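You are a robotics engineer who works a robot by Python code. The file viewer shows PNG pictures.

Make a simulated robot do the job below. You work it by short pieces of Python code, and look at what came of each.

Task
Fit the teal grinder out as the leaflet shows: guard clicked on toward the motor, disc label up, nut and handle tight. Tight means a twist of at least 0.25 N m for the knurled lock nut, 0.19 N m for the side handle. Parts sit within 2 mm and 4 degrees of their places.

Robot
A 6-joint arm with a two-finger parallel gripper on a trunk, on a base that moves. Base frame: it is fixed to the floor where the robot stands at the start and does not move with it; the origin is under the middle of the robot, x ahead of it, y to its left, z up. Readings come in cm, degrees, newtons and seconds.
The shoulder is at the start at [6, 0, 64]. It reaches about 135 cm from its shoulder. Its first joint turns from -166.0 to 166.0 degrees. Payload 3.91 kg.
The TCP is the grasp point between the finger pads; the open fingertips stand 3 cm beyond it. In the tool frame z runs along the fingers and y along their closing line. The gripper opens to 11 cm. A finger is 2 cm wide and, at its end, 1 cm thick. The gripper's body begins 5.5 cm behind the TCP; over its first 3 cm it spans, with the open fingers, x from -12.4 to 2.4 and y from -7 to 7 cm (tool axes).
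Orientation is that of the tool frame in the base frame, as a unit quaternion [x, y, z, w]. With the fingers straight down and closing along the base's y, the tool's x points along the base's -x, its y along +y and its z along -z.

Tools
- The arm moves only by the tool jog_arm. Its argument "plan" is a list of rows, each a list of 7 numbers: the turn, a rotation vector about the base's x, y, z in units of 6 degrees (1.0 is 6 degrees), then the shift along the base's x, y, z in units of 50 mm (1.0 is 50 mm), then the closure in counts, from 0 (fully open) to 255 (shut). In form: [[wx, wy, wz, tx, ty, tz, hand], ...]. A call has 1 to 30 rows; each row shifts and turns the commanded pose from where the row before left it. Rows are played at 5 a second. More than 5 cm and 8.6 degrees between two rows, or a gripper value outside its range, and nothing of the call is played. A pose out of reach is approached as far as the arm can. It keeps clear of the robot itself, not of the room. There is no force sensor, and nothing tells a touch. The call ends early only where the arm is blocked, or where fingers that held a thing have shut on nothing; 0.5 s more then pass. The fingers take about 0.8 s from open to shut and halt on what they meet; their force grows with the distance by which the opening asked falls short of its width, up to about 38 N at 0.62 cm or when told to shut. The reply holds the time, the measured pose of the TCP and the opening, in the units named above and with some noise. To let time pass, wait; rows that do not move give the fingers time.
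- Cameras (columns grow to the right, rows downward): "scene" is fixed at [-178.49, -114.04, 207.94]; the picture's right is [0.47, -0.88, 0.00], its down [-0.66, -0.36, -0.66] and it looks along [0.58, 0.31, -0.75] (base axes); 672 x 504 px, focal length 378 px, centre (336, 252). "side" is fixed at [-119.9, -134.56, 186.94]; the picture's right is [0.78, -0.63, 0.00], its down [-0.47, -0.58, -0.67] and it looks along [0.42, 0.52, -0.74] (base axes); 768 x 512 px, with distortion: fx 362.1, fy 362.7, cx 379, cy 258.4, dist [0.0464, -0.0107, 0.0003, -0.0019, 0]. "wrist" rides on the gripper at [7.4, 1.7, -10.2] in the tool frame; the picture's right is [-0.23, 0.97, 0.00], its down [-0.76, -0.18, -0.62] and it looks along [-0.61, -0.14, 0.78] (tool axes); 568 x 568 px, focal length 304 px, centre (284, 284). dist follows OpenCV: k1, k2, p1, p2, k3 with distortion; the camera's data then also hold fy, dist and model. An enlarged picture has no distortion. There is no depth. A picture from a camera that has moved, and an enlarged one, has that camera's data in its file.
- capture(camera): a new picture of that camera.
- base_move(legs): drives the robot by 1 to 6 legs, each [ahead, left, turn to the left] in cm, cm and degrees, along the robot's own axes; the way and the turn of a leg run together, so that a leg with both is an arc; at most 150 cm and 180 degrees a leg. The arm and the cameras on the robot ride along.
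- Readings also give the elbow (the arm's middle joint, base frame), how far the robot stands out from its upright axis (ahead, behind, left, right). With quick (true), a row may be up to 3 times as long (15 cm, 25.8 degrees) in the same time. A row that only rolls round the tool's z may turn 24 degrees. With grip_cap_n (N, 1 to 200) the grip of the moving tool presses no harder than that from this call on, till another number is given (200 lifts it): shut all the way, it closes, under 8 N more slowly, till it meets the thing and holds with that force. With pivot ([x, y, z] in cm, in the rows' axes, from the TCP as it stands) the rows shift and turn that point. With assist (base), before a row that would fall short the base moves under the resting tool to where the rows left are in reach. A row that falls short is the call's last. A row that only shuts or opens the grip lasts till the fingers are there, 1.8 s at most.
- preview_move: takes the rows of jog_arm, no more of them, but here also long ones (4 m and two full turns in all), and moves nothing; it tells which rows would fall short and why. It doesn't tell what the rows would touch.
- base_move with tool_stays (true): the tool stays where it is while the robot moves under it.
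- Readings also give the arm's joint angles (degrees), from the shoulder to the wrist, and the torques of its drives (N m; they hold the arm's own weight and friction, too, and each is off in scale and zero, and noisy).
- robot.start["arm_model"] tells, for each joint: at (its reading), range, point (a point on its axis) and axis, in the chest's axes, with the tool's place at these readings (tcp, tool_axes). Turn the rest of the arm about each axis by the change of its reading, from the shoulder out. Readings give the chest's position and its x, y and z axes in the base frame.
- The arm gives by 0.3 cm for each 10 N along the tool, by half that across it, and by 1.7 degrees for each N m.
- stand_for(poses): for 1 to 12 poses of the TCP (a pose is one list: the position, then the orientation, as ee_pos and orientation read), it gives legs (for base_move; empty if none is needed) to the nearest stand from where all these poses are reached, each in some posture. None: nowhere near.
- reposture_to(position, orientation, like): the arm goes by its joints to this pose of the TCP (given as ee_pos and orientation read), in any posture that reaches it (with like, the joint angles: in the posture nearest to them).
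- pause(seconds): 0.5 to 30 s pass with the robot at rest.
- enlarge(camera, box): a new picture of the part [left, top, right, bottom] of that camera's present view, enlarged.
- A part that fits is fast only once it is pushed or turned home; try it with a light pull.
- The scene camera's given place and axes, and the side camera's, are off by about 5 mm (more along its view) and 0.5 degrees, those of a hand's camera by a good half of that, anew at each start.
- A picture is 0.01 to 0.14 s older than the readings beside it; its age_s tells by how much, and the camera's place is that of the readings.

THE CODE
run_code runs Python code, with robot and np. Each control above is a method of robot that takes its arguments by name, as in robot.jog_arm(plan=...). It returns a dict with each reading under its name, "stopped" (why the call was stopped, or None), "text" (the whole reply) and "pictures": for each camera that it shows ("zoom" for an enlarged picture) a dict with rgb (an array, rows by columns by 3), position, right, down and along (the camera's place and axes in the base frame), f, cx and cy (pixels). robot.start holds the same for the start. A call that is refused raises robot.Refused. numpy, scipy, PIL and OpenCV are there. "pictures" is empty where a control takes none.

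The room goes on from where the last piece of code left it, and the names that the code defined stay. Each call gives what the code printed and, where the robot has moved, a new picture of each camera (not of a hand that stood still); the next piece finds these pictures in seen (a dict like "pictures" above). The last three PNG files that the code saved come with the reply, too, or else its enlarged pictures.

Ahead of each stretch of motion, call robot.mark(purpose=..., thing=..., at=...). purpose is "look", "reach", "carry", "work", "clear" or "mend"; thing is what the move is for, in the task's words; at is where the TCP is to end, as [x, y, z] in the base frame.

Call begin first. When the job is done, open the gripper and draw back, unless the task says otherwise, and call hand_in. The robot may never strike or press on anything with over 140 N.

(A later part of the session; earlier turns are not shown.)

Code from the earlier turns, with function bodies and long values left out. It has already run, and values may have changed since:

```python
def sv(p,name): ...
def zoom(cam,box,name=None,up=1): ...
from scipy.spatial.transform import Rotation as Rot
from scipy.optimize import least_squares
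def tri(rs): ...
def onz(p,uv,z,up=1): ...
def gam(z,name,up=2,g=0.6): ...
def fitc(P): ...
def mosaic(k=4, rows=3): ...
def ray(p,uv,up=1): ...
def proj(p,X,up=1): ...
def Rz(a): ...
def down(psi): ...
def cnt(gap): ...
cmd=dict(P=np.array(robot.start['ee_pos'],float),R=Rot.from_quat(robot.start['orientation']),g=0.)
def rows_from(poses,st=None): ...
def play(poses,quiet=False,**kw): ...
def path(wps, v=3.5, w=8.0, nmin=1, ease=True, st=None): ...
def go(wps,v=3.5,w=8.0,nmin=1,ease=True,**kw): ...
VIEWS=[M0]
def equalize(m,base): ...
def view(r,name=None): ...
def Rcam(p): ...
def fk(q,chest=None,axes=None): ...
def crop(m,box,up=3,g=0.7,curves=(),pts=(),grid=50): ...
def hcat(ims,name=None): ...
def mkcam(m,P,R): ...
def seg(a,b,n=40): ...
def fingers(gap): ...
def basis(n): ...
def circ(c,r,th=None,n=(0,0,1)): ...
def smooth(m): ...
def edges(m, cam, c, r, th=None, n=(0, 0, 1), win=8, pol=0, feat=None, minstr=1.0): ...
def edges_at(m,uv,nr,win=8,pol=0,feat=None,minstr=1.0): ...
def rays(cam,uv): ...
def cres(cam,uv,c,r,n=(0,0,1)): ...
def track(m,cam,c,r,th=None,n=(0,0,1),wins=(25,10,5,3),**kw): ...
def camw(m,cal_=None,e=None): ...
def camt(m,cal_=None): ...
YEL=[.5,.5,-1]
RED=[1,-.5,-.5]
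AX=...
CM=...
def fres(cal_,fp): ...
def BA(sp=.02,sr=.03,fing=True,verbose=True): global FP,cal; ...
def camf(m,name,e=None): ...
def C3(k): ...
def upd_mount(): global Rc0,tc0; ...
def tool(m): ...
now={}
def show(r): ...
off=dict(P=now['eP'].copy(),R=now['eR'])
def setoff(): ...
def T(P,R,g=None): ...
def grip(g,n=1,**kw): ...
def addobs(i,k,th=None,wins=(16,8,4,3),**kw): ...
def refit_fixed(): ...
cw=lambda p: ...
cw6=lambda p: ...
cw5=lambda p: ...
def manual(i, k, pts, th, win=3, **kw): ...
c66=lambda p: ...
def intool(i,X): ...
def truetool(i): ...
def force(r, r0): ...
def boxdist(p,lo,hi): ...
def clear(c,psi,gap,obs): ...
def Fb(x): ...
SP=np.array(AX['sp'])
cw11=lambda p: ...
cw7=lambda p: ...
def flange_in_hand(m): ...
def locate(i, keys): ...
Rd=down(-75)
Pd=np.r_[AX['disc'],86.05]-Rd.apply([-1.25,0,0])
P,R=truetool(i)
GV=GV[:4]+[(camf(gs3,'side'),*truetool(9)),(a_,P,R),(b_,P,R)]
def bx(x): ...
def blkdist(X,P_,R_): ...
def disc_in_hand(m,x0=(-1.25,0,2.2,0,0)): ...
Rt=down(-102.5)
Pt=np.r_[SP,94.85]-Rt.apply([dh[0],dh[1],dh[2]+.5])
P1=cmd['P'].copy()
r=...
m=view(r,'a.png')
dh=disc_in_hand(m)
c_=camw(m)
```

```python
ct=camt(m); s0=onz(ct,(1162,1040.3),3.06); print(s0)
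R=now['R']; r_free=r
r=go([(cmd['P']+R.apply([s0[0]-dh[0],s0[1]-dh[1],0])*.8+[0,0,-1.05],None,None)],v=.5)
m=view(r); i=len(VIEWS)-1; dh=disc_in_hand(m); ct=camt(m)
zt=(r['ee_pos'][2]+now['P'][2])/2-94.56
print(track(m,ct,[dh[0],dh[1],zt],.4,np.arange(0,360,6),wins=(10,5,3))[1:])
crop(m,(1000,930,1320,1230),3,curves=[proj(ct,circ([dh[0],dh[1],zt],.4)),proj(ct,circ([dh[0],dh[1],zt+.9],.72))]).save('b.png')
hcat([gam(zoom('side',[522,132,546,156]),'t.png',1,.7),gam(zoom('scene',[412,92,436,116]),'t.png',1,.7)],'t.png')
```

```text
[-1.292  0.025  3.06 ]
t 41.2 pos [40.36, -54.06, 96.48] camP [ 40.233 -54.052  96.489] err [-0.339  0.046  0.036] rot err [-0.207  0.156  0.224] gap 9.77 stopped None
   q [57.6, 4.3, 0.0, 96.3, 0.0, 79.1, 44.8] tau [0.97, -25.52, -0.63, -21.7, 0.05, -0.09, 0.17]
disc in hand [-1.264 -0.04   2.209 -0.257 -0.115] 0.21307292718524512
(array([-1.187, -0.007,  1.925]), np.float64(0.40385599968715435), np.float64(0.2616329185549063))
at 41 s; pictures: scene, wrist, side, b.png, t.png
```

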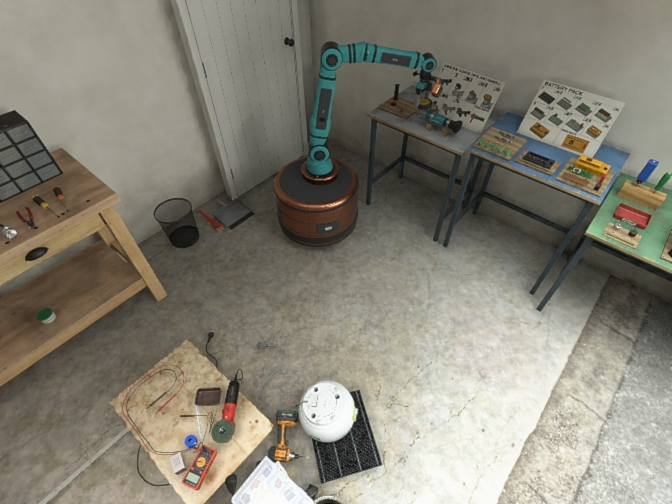

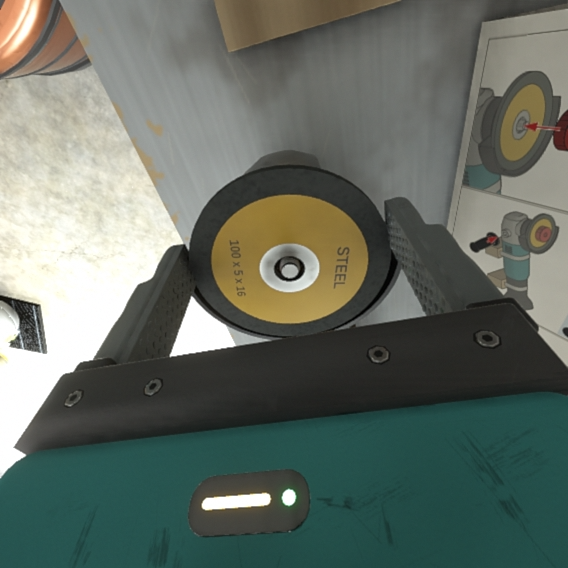

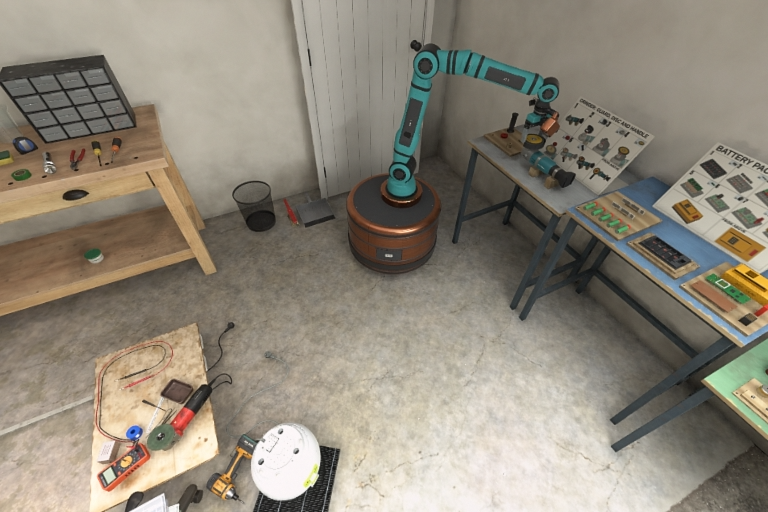

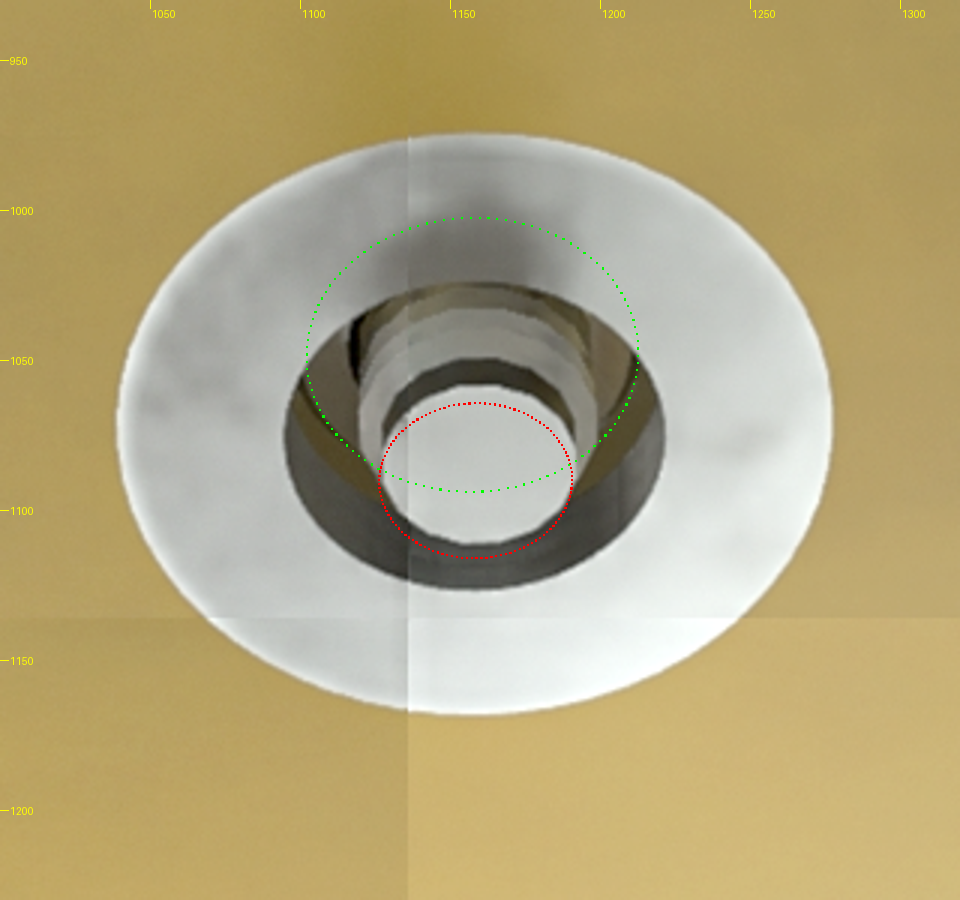

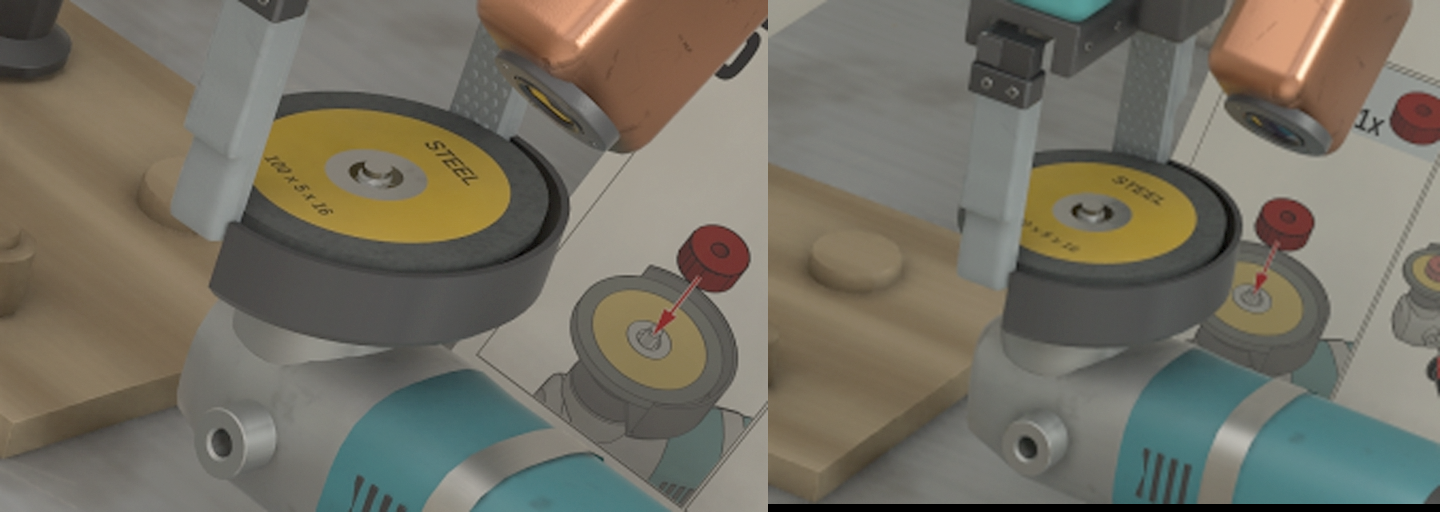

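```python
r_free=r; P0=cmd['P']+R.apply([.03,.03,0])
r=play([(P0+[0,0,-d],cmd['R'],255) for d in (.08,.25,.45,.6,.68)])
print(force(r,r_free))
m=view(r); i=len(VIEWS)-1; dh=disc_in_hand(m); ct=camt(m)
zt=1.51
print(track(m,ct,[dh[0],dh[1],zt],.4,np.arange(90,270,6),wins=(14,5,3))[1:])
crop(m,(1000,930,1320,1230),3,curves=[proj(ct,circ([dh[0],dh[1],zt],.4)),proj(ct,circ([dh[0],dh[1],zt+.9],.72))]).save('b.png')
hcat([gam(zoom('side',[522,132,546,156]),'t.png',1,.7),gam(zoom('scene',[412,92,436,116]),'t.png',1,.7)],'t.png')
```

```text
t 42.5 pos [40.46, -53.89, 96.11] camP [ 40.548 -54.011  96.074] err [-0.059  0.064  0.301] rot err [-0.291  0.21   0.23 ] gap 9.77 stopped None
   q [57.4, 4.3, 0.0, 96.8, -0.1, 78.5, 45.0] tau [-0.33, -23.73, -0.46, -18.57, 0.1, 0.28, 0.05]
[-0.133 -3.577  4.295]
disc in hand [-1.268 -0.035  2.209 -0.247 -0.097] 0.2069163055529517
(array([-1.308, -0.048,  1.51 ]), np.float64(0.40246450841011583), np.float64(0.31185529863360156))
at 42 s; pictures: scene, wrist, side, b.png, t.png
```

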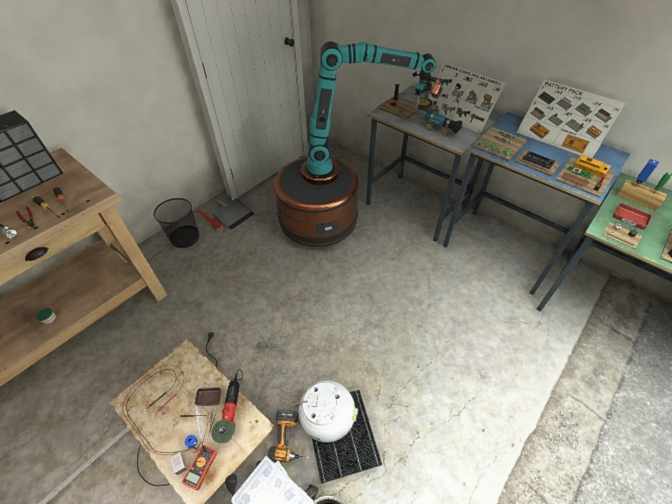

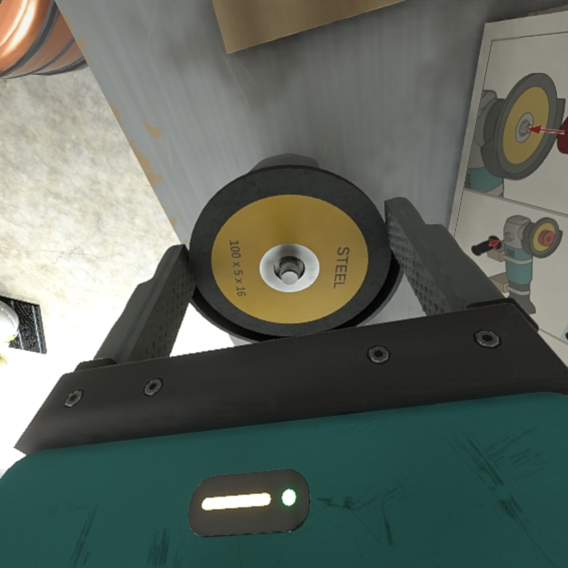

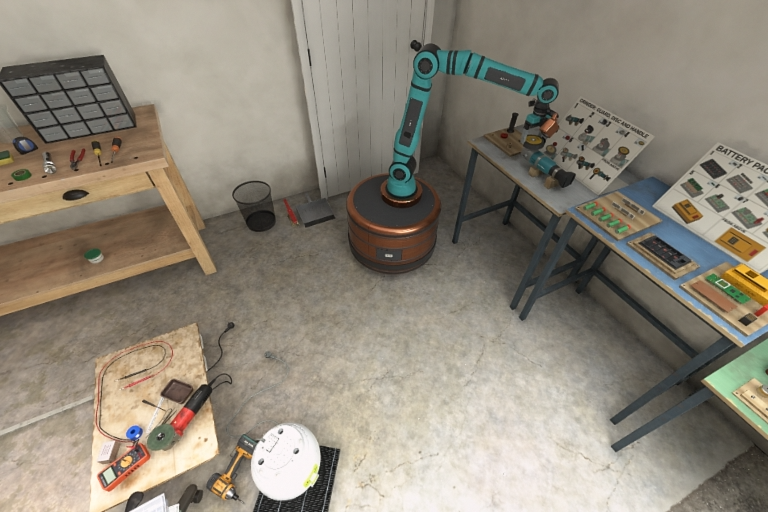

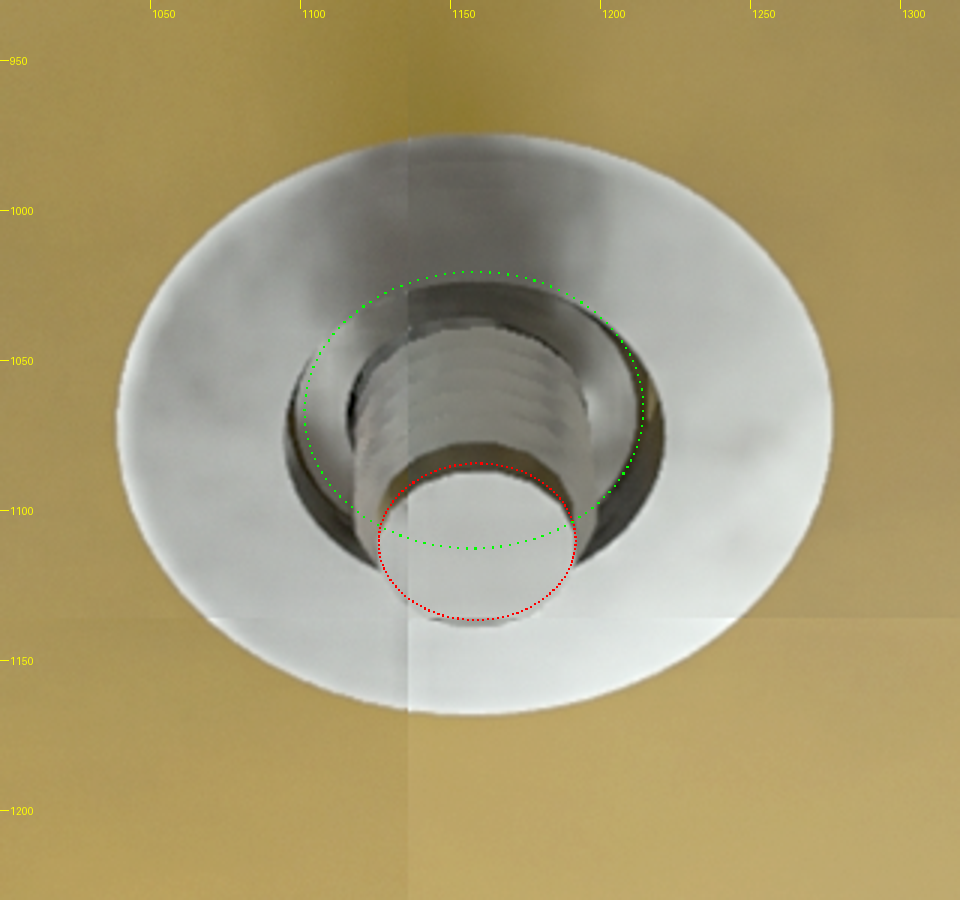

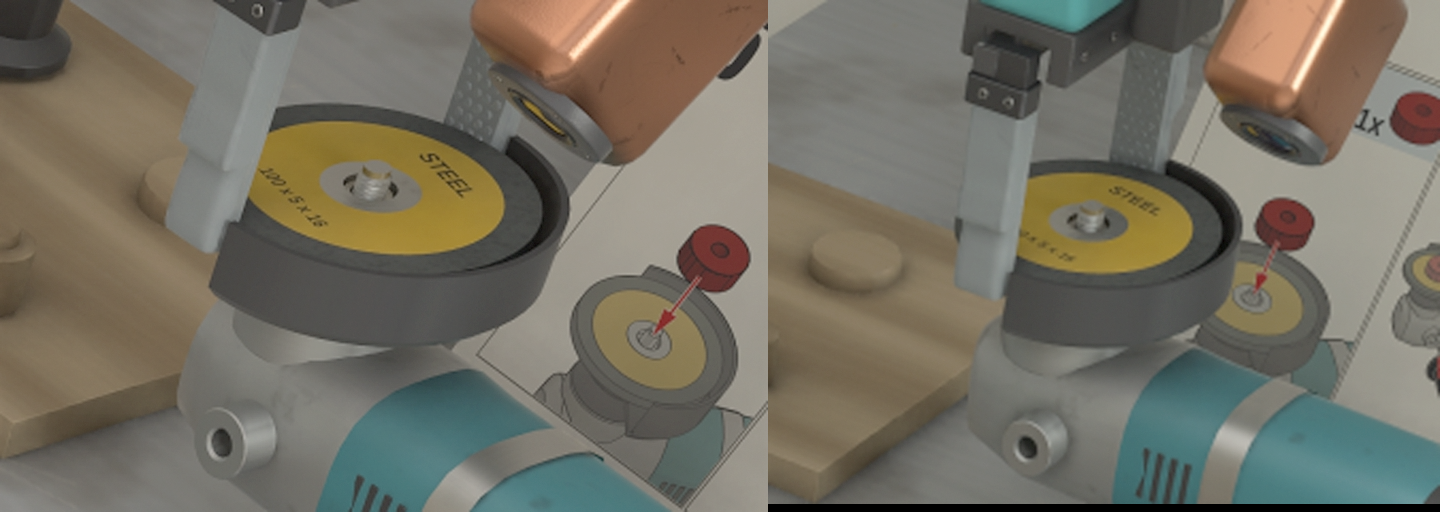

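```python
def tray_(cam,uv,P_,R_):
    o,d=ray(cam,uv); return R_.inv().apply(o-P_),R_.inv().apply(d)
g3,g4,g5=GV[4],GV[5],GV[6]
print(tri([tray_(g4[0],np.array((374,346))/1.5+[100,0],*g4[1:]),tray_(g5[0],np.array((1115-852,431))/1.5+[80,0],*g5[1:]),tray_(g3[0],np.array((541,331))/1.8,*g3[1:])]))
print(tri([tray_(g4[0],np.array((395,264))/1.5+[100,0],*g4[1:]),tray_(g5[0],np.array((1123-852,347))/1.5+[80,0],*g5[1:]),tray_(g3[0],np.array((556,266))/1.8,*g3[1:])]))
HT=np.concatenate([circ(C3('htop'),1.7),circ(C3('htop'),.8)])
for psi in range(-40,20,5):
    Pn=np.r_[AX['nut'],84.5]; q=down(psi).inv().apply(HT-Pn)
    print(psi,round(blkdist(HT,Pn,down(psi)),2),round(min(boxdist(p,[-4.7,-3,-12],[0,3,-7.5]) for p in q),2),round(min(boxdist(p,[-2.4,-7,-12],[2.4,7,-5]) for p in q),2))
```

```text
(array([-4.607, -1.095, -5.776]), [0.06, 0.03, 0.04])
(array([-4.458, -1.131, -9.239]), [0.02, 0.05, 0.03])
-40 5.62 1.37 0.72
-35 5.02 1.07 1.21
-30 4.42 0.87 1.67
-25 3.81 0.78 2.08
-20 3.21 0.77 2.44
-15 2.61 0.83 2.75
-10 2.02 0.99 3.02
-5 1.44 1.15 3.22
0 0.89 1.27 3.37
5 0.37 1.36 3.47
10 -0.08 1.39 3.51
15 -0.44 1.37 3.49
at 42 s; pictures: none, as the robot has not moved
```

```python
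o,d=tray_(g4[0],np.array((419,237))/1.5+[100,0],*g4[1:]); print('far corner',o+d*(-9.24-o[2])/d[2])
robot.mark(purpose='clear',thing='disc',at=[40.5,-54,99.5])
r=play([(P0+[0,0,-.5],cmd['R'],cnt(10.7)),(P0+[0,0,-.5],cmd['R'],0)],quiet=True,grip_cap_n=200); print(r['finger_gap'])
Rn=down(-22); Pn=np.r_[AX['nut'],84.45]
robot.mark(purpose='reach',thing='lock nut',at=[round(float(v),2) for v in Pn])
off.update(P=np.array([-.15,.16,.1]),R=Rot.from_rotvec(np.radians([-.15,-.1,.1])))
P1=cmd['P'].copy()
r=go([(P1+[0,0,1.8],None,0),(P1+[0.1,0.3,3.4],None,0),T((43,-47.5,99.5),down(-82),cnt(9)),T(Pn+[-.8,-1.3,8.5],down(-28),cnt(5.2)),T(Pn+[0,0,2.6],Rn,cnt(5.2))],v=3.3)
m=view(r,'a.png'); i=len(VIEWS)-1
gs5=zoom('side',[485,90,560,165]); gam(gs5,'b.png',1.6,.7)
```

```text
far corner [-4.387  1.491 -9.24 ]
10.98
t 46.5 pos [51.95, -32.17, 86.91] camP [ 51.97  -32.197  87.04 ] err [-0.143  0.139  0.09 ] rot err [-0.043  0.112  0.038] gap 5.2 stopped None
   q [35.1, -1.3, 0.0, 112.7, 0.0, 68.7, -13.1] tau [1.57, -19.85, -1.02, -20.3, 0.13, 0.05, 0.11]
at 47 s; pictures: scene, wrist, side, a.png, b.png
```

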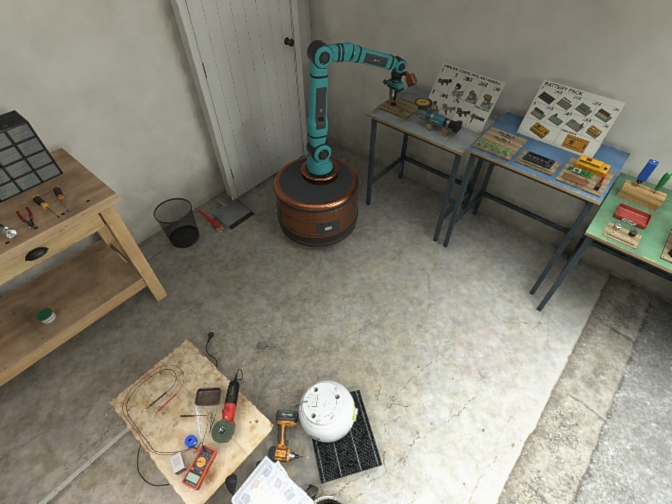

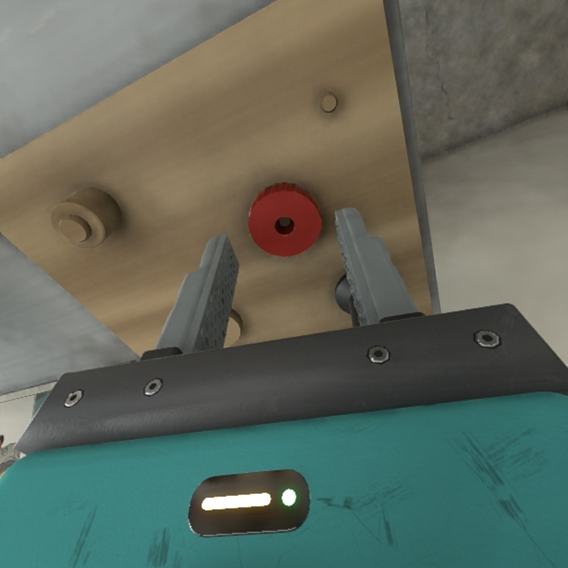

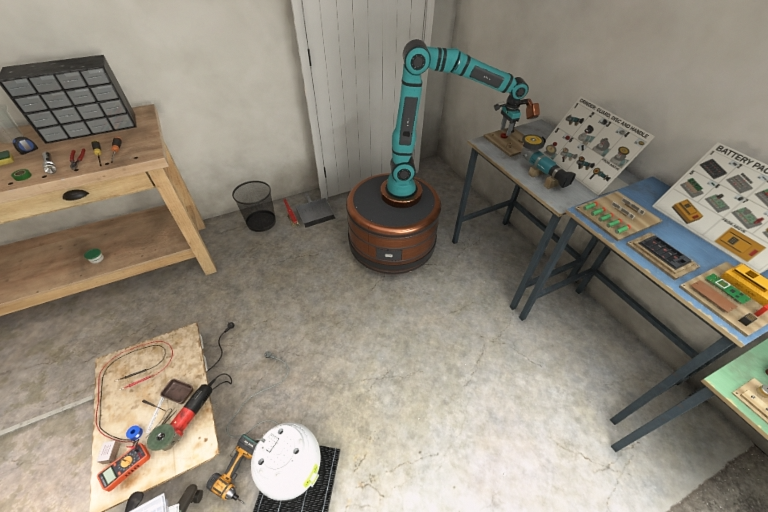

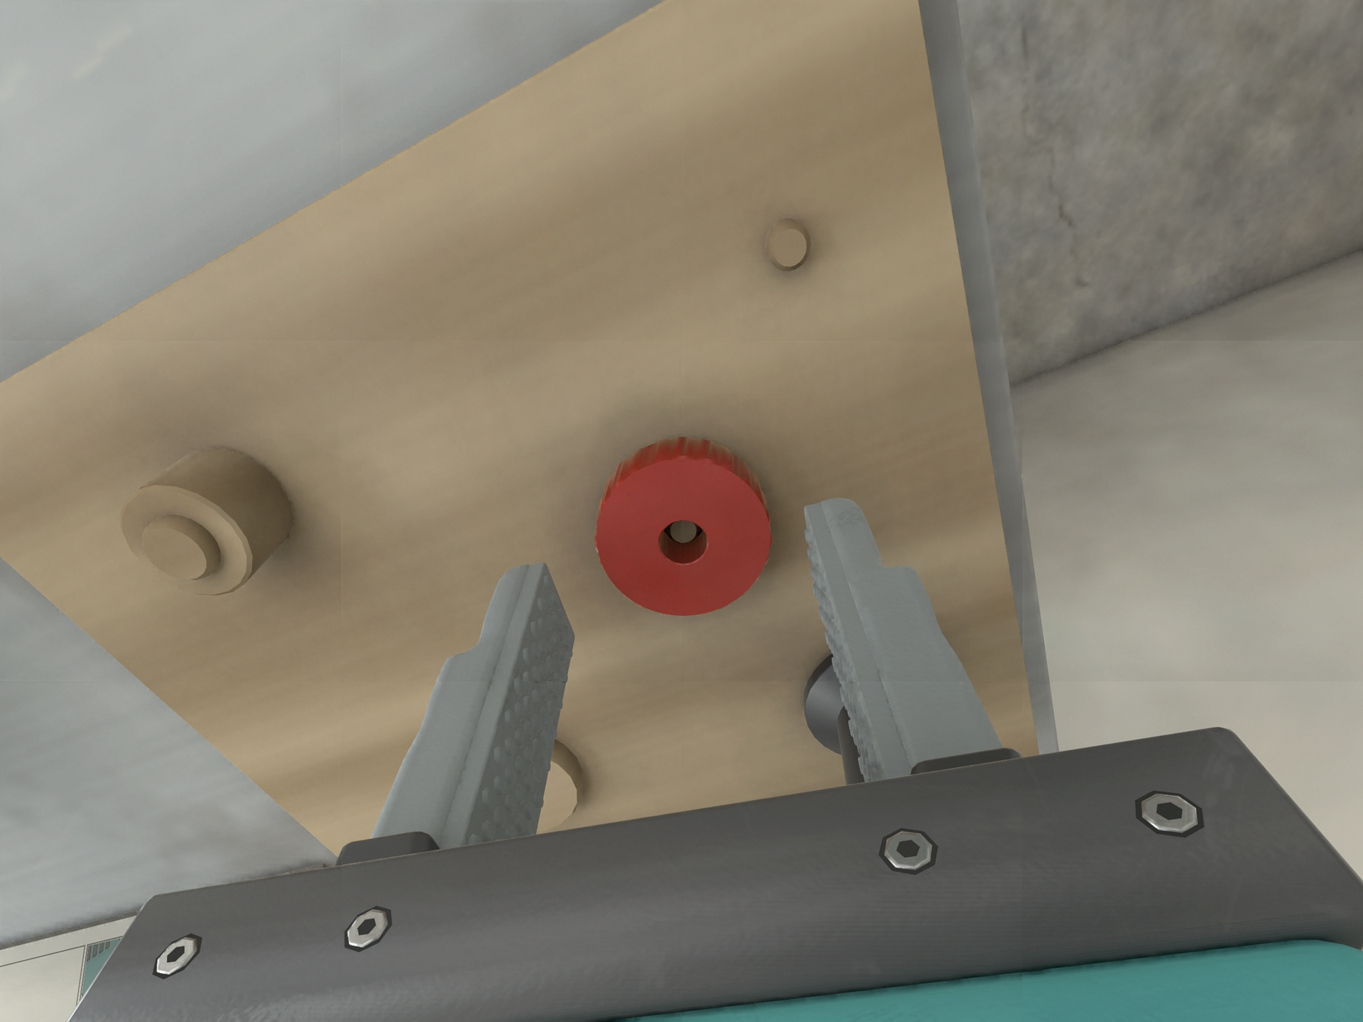

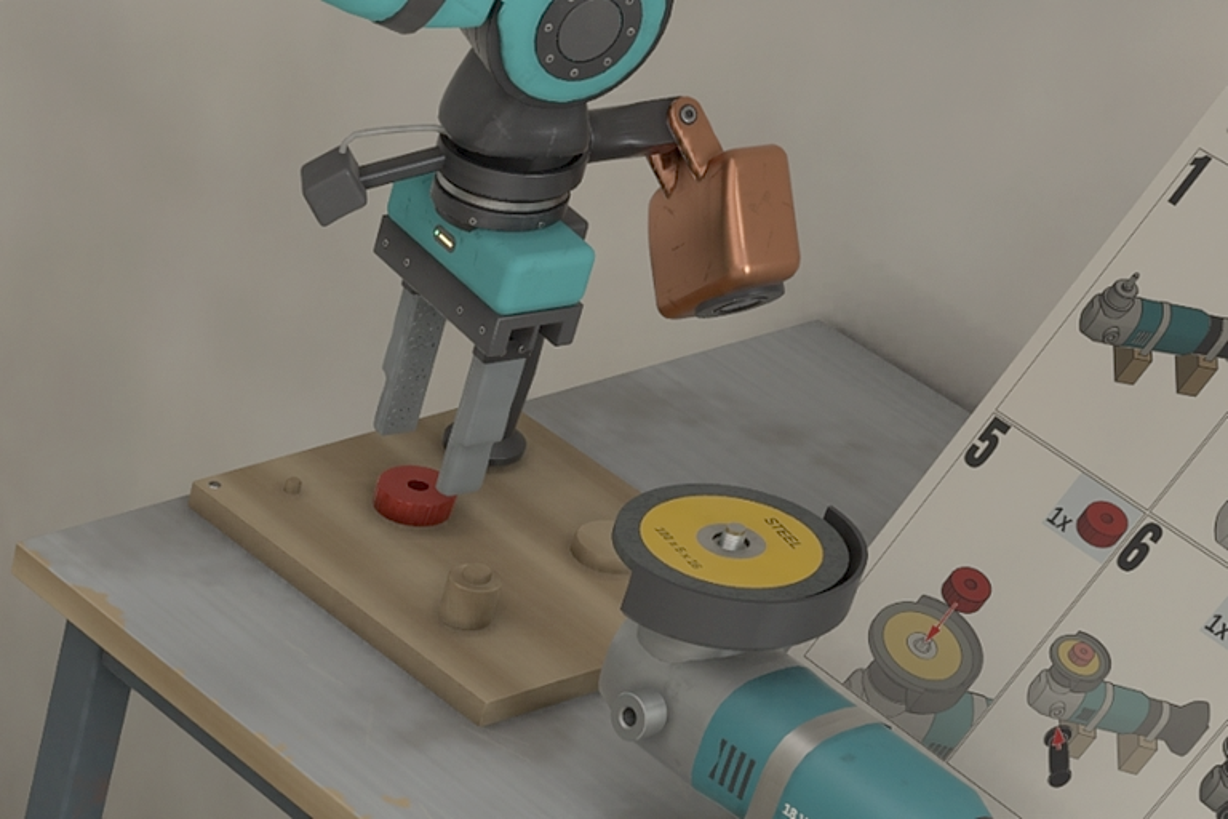

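```python
addobs(i,'nut',np.arange(-110,40,3),pol=-1,feat=RED); locate(i,['nut'])
print('nut',intool(i,C3('nut')))
P,R=truetool(i); print(P,(R*Rn.inv()).as_rotvec(degrees=True),P-cmd['P'])
off.update(P=P-cmd['P'],R=R*cmd['R'].inv())
r=go([T(Pn,Rn)],v=1.2)
r=grip(255)
m=view(r); i=len(VIEWS)-1
def nut_in_hand(m,z=2.0):
    ct=camt(m); a=track(m,ct,[0,0,z],1.957,np.arange(140,240,3),wins=(16,8,3),pol=-1,feat=RED); b=track(m,ct,[0,0,z],.51,np.arange(-40,60,4),wins=(16,8,3),pol=1,feat=RED)
    c=track(m,ct,[0,0,z+1.2],.51,np.arange(160,225,3),wins=(12,6,3),pol=1,feat=RED)
    for x in (a,b,c): print(len(x[0]),x[1:])
    return a,b,c
nh=nut_in_hand(m)
crop(m,(800,650,1500,1250),1.6,curves=[x[0] for x in nh]).save('a.png')
```

```text
nut 20 50 [ 52.047 -32.229  82.44 ] 1.963 0.22
locate [-0.003 -0.079 -0.001  0.027 -0.003 -0.001] 1.56
nut [-0.073  0.003  4.548]
[ 51.913 -32.161  86.988] [ 0.12   0.236 -0.062] [-0.2    0.175  0.038]
t 47.9 pos [51.98, -32.21, 84.54] camP [ 52.044 -32.256  84.488] err [-0.119  0.095  0.076] rot err [-0.092 -0.321  0.066] gap 5.2 stopped None
   q [35.2, -0.7, 0.0, 114.8, 0.3, 65.5, -13.3] tau [0.89, -19.66, -0.68, -20.01, 0.05, -0.12, -0.07]
t 48.9 pos [52.02, -32.08, 84.5] camP [ 52.013 -32.159  84.47 ] err [-0.15   0.193  0.057] rot err [ 0.144 -0.128 -0.014] gap 3.8 stopped None
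   q [35.1, -0.6, 0.0, 114.6, 0.3, 65.6, -13.2] tau [0.79, -19.87, -0.36, -20.16, 0.2, -0.2, 0.06]
34 (array([ 0.029, -0.017,  2.   ]), np.float64(1.9472202458354606), np.float64(0.20549075479626974))
25 (array([ 0.092, -0.002,  2.   ]), np.float64(0.47176542151205), np.float64(0.354435320489553))
22 (array([-0.21 , -0.121,  3.2  ]), np.float64(0.3862858565404296), np.float64(0.05487358097986869))
at 49 s; pictures: scene, wrist, side, a.png
```

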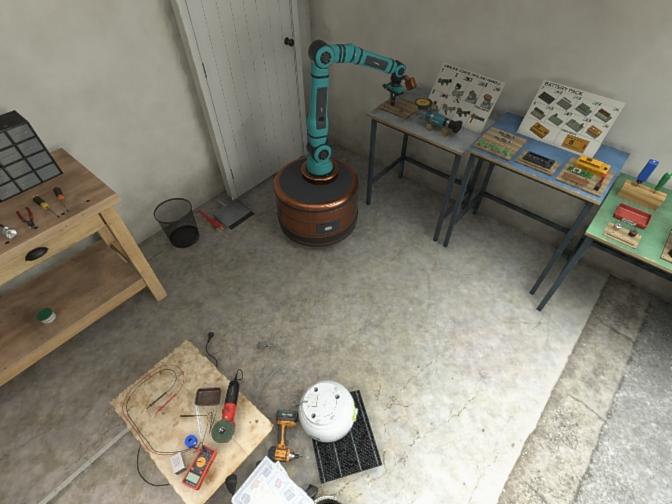

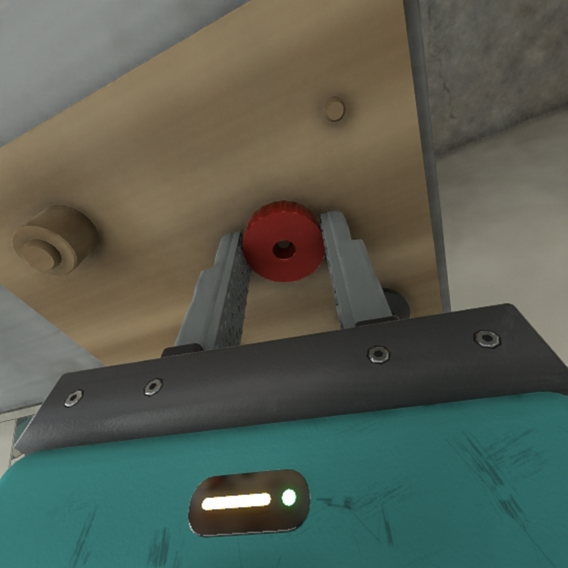

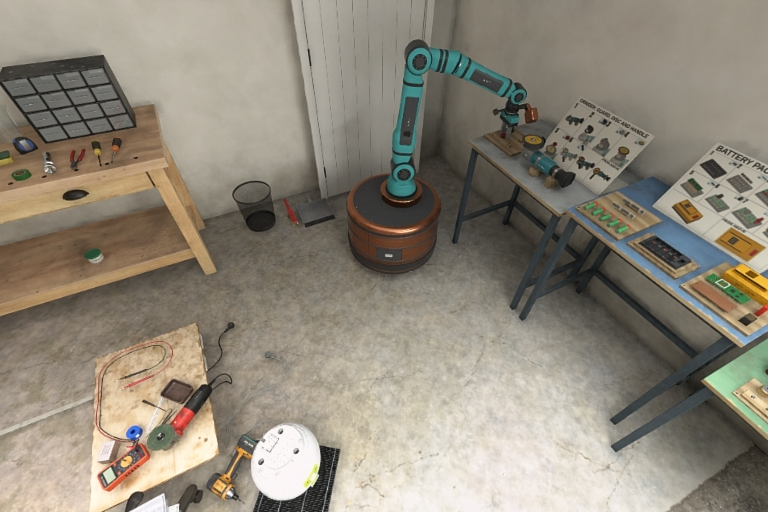

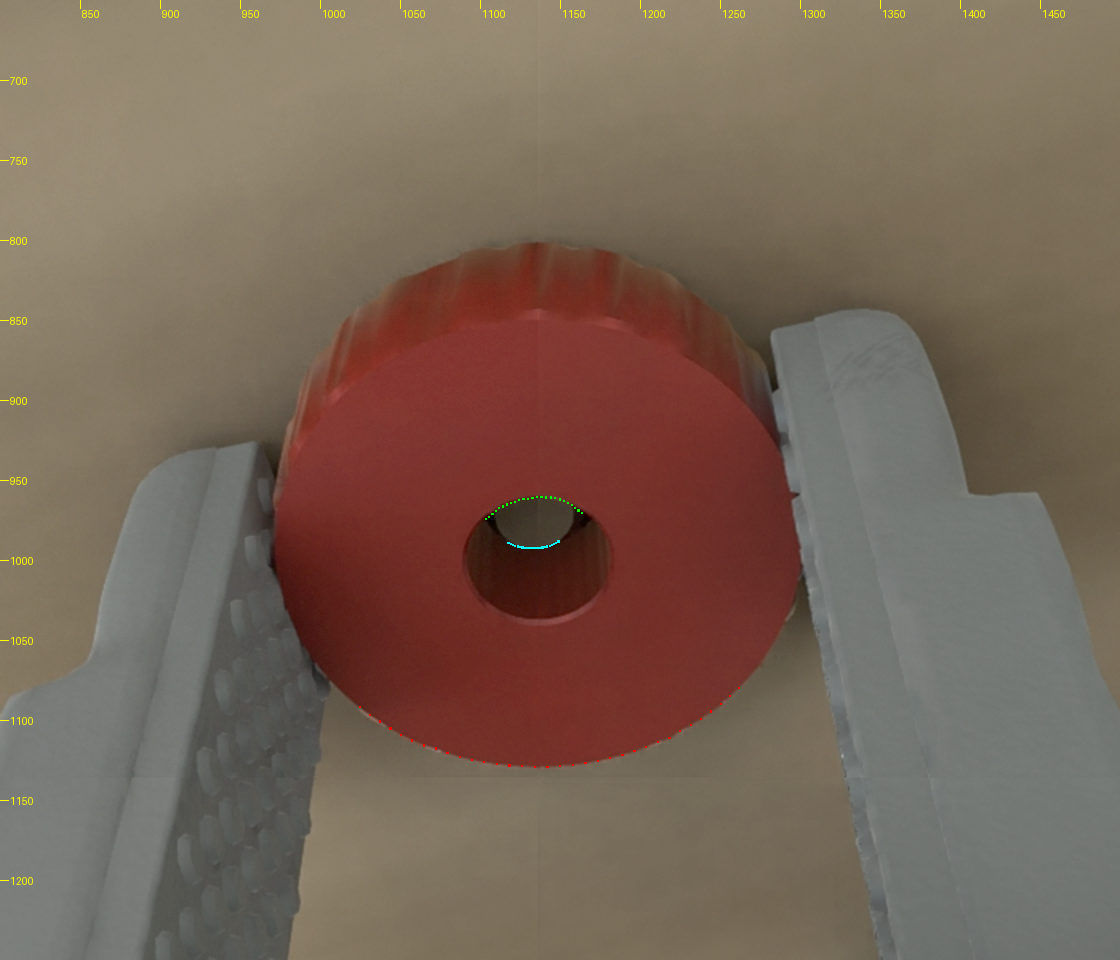

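```python
robot.mark(purpose='carry',thing='lock nut',at=[40.2,-55.22,97.7])
off.update(P=np.array([-.13,.1,.11]),R=Rot.from_rotvec(np.radians([0,.1,-.1])))
Rt=down(106); Pt=np.r_[SP,98.25]; P1=cmd['P'].copy()
ps=path([(P1+[0,0,2],None,None),(P1+[-.2,-.3,5.5],Rz(3)*cmd['R'],None),T((49,-39,97.5),down(35)),T((42.5,-51,101),down(85)),T(Pt+[.1,.2,1.3],down(103)),T(Pt,Rt)],v=3.0,w=8.2)
print(len(ps),robot.preview_move(plan=rows_from(ps))['text'])
r=play(ps)
m=view(r,'a.png'); i=len(VIEWS)-1
AX['disc2']=SP+[.02,.03]; CM['label2']=['disc2',93.86,CM['label'][2]]; CM['labin2']=['disc2',93.86,CM['labin'][2]]
def disc2_in_tool(m,z0):
    ct=camt(m); nn=lambda x:Rot.from_rotvec(np.radians([x[3],x[4],0])).apply([0,0,1])
    u1=track(m,ct,[0,0,z0],3.908,np.r_[np.arange(-75,75,3),np.arange(170,215,2)],wins=(25,10,4,3),pol=-1,feat=YEL,minstr=4)[0]
    s=least_squares(lambda x:np.r_[cres(ct,u1,x[:3],CM['label'][2],nn(x))/.4*np.sqrt(6/len(u1)),x[3:]/.3],[0,0,z0,0,0]); print('disc in tool',len(u1),s.x,round(s.cost,2)); return s.x
d2=disc2_in_tool(m,4.4); nh=nut_in_hand(m,2.03)
hcat([gam(zoom('side',[522,130,546,154]),'t.png',1,.7),gam(zoom('scene',[412,90,436,114]),'t.png',1,.7)],'t.png')
```

```text
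20 every row is in reach
t 53.4 pos [40.26, -55.22, 98.24] camP [ 40.232 -55.312  98.213] err [-0.09  -0.005  0.073] rot err [0.359 0.255 0.   ] gap 3.8 stopped None
   q [58.3, 5.2, 0.0, 93.4, 0.1, 81.6, -164.4] tau [-0.71, -25.37, -0.82, -21.65, 0.11, 0.22, 0.13]
disc in tool 73 [-0.16  -0.031  4.395  0.013  0.311] 1.46
12 (array([-0.059,  0.006,  2.03 ]), np.float64(2.0969193347589155), np.float64(0.2690825549634644))
20 (array([ 0.004, -0.02 ,  2.03 ]), np.float64(0.5479758802636118), np.float64(0.6169279102174706))
22 (array([-0.005, -0.024,  3.23 ]), np.float64(0.586072483647366), np.float64(0.23060404350414543))
at 53 s; pictures: scene, wrist, side, a.png, t.png
```

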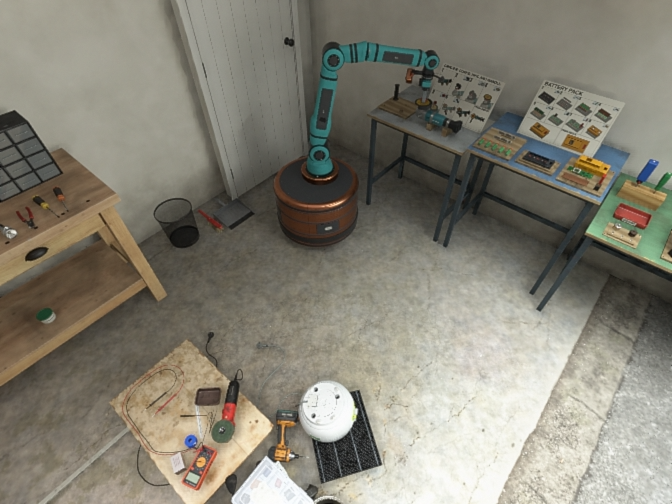

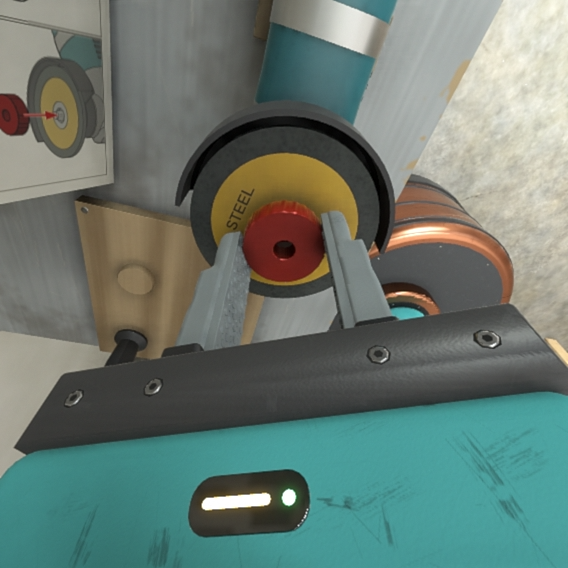

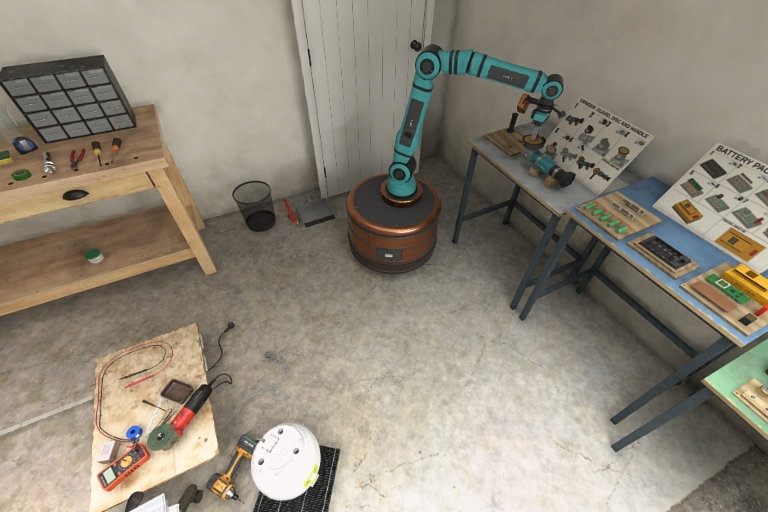

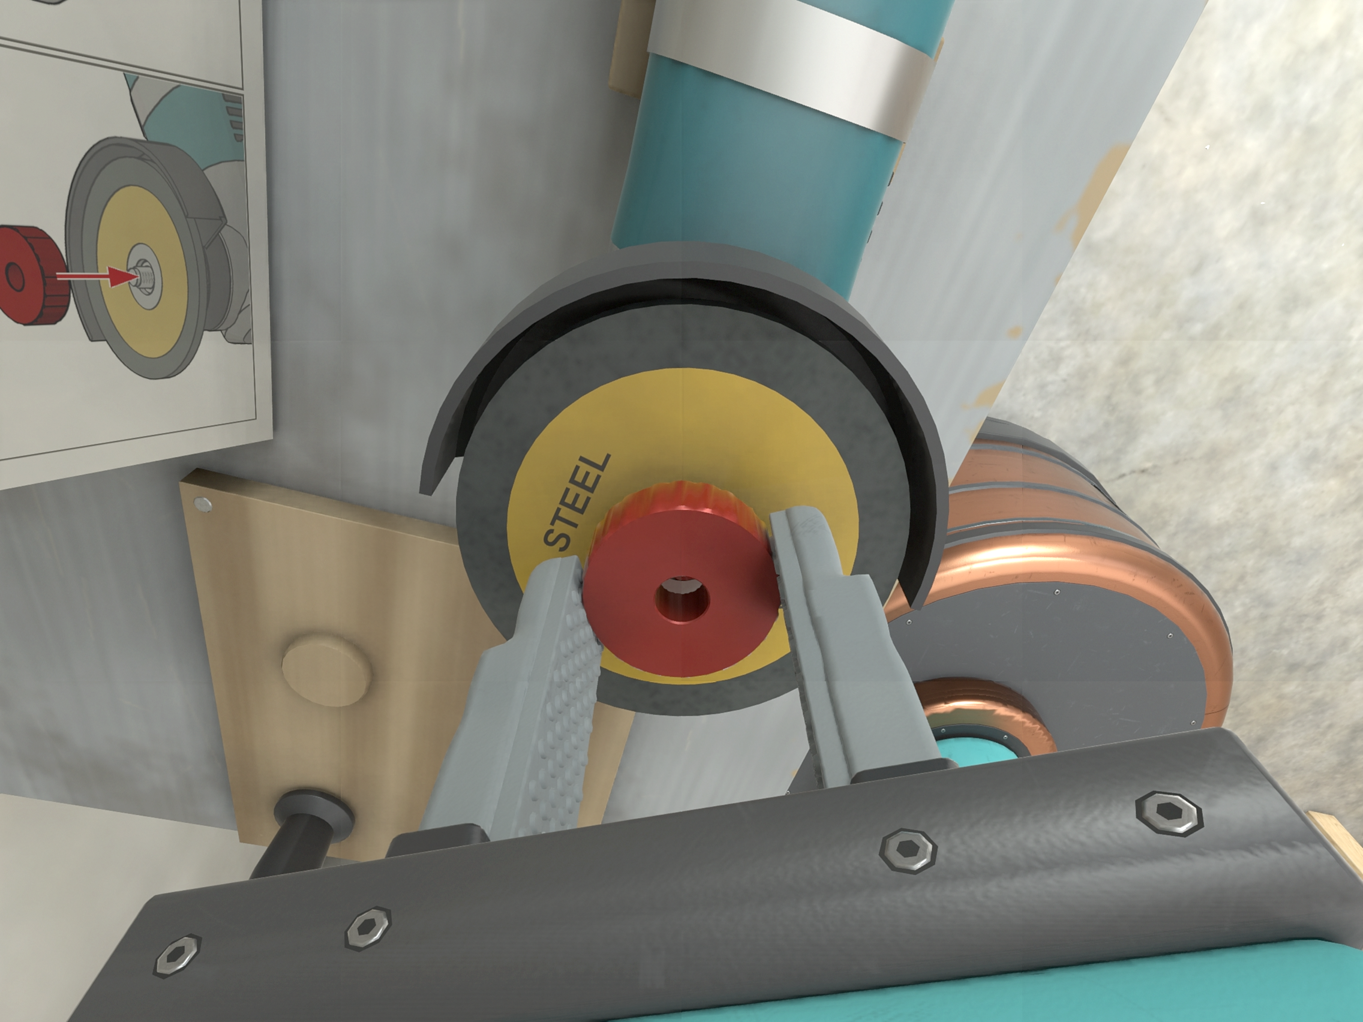

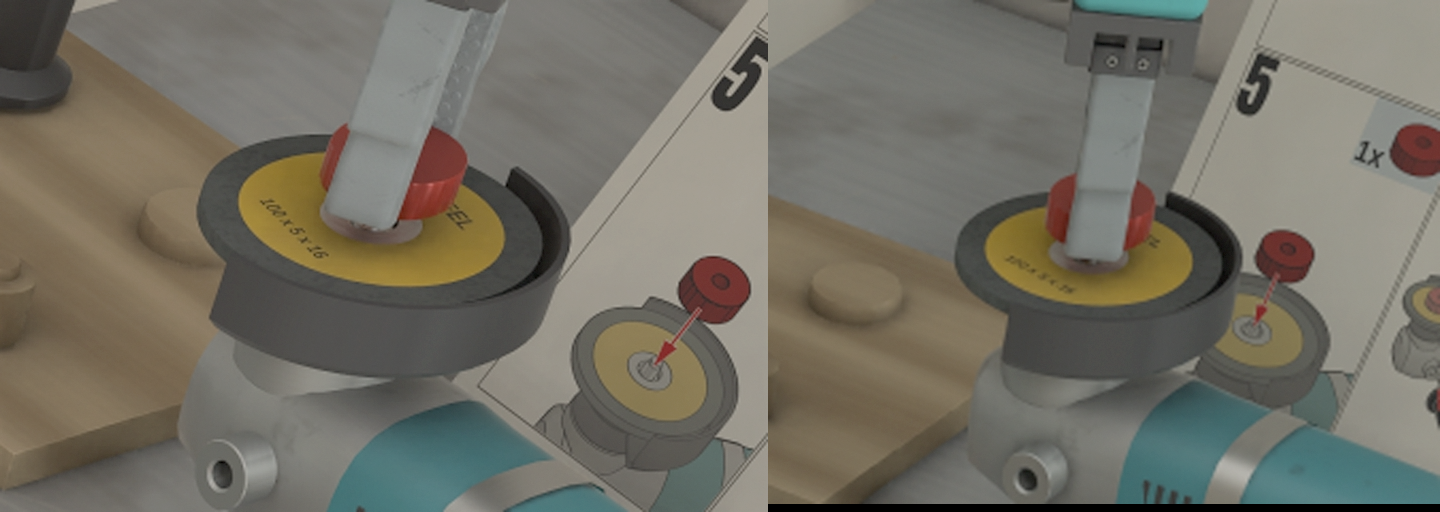

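```python
r_free=r; R=now['R']; P0=cmd['P']+R.apply([-.135,-.005,0])+[-.008,.017,0]; P0[2]=cmd['P'][2]; Rc_=Rot.from_rotvec(np.radians([-.3,-.12,0]))*cmd['R']
r=play([(P0+[0,0,-d],Rc_,255) for d in (.12,.3,.5,.68,.8)])
print(force(r,r_free))
m=view(r); d2=disc2_in_tool(m,3.7); nh=nut_in_hand(m,2.03)
crop(m,(800,650,1500,1250),1.4).save('a.png')
hcat([gam(zoom('side',[522,130,546,154]),'t.png',1,.7),gam(zoom('scene',[412,90,436,114]),'t.png',1,.7)],'t.png')
```

```text
t 54.4 pos [40.18, -55.11, 97.71] camP [ 39.999 -55.08   97.722] err [-0.283  0.079  0.382] rot err [ 0.277  0.275 -0.165] gap 3.8 stopped None
   q [58.2, 5.0, 0.0, 94.2, 0.0, 80.6, -164.3] tau [-0.3, -22.09, -1.02, -18.45, 0.34, 0.15, 0.2]
[ 0.949 -0.327  5.485]
disc in tool 73 [-0.058 -0.054  3.89  -0.002 -0.022] 0.25
34 (array([ 0.017, -0.01 ,  2.03 ]), np.float64(1.939638565852775), np.float64(0.24820781606433212))
22 (array([ 0.027, -0.031,  2.03 ]), np.float64(0.5393285090247207), np.float64(0.43061964060691027))
0 (array([0.  , 0.  , 3.23]), 0.51, 99)
at 54 s; pictures: scene, wrist, side, a.png, t.png
```

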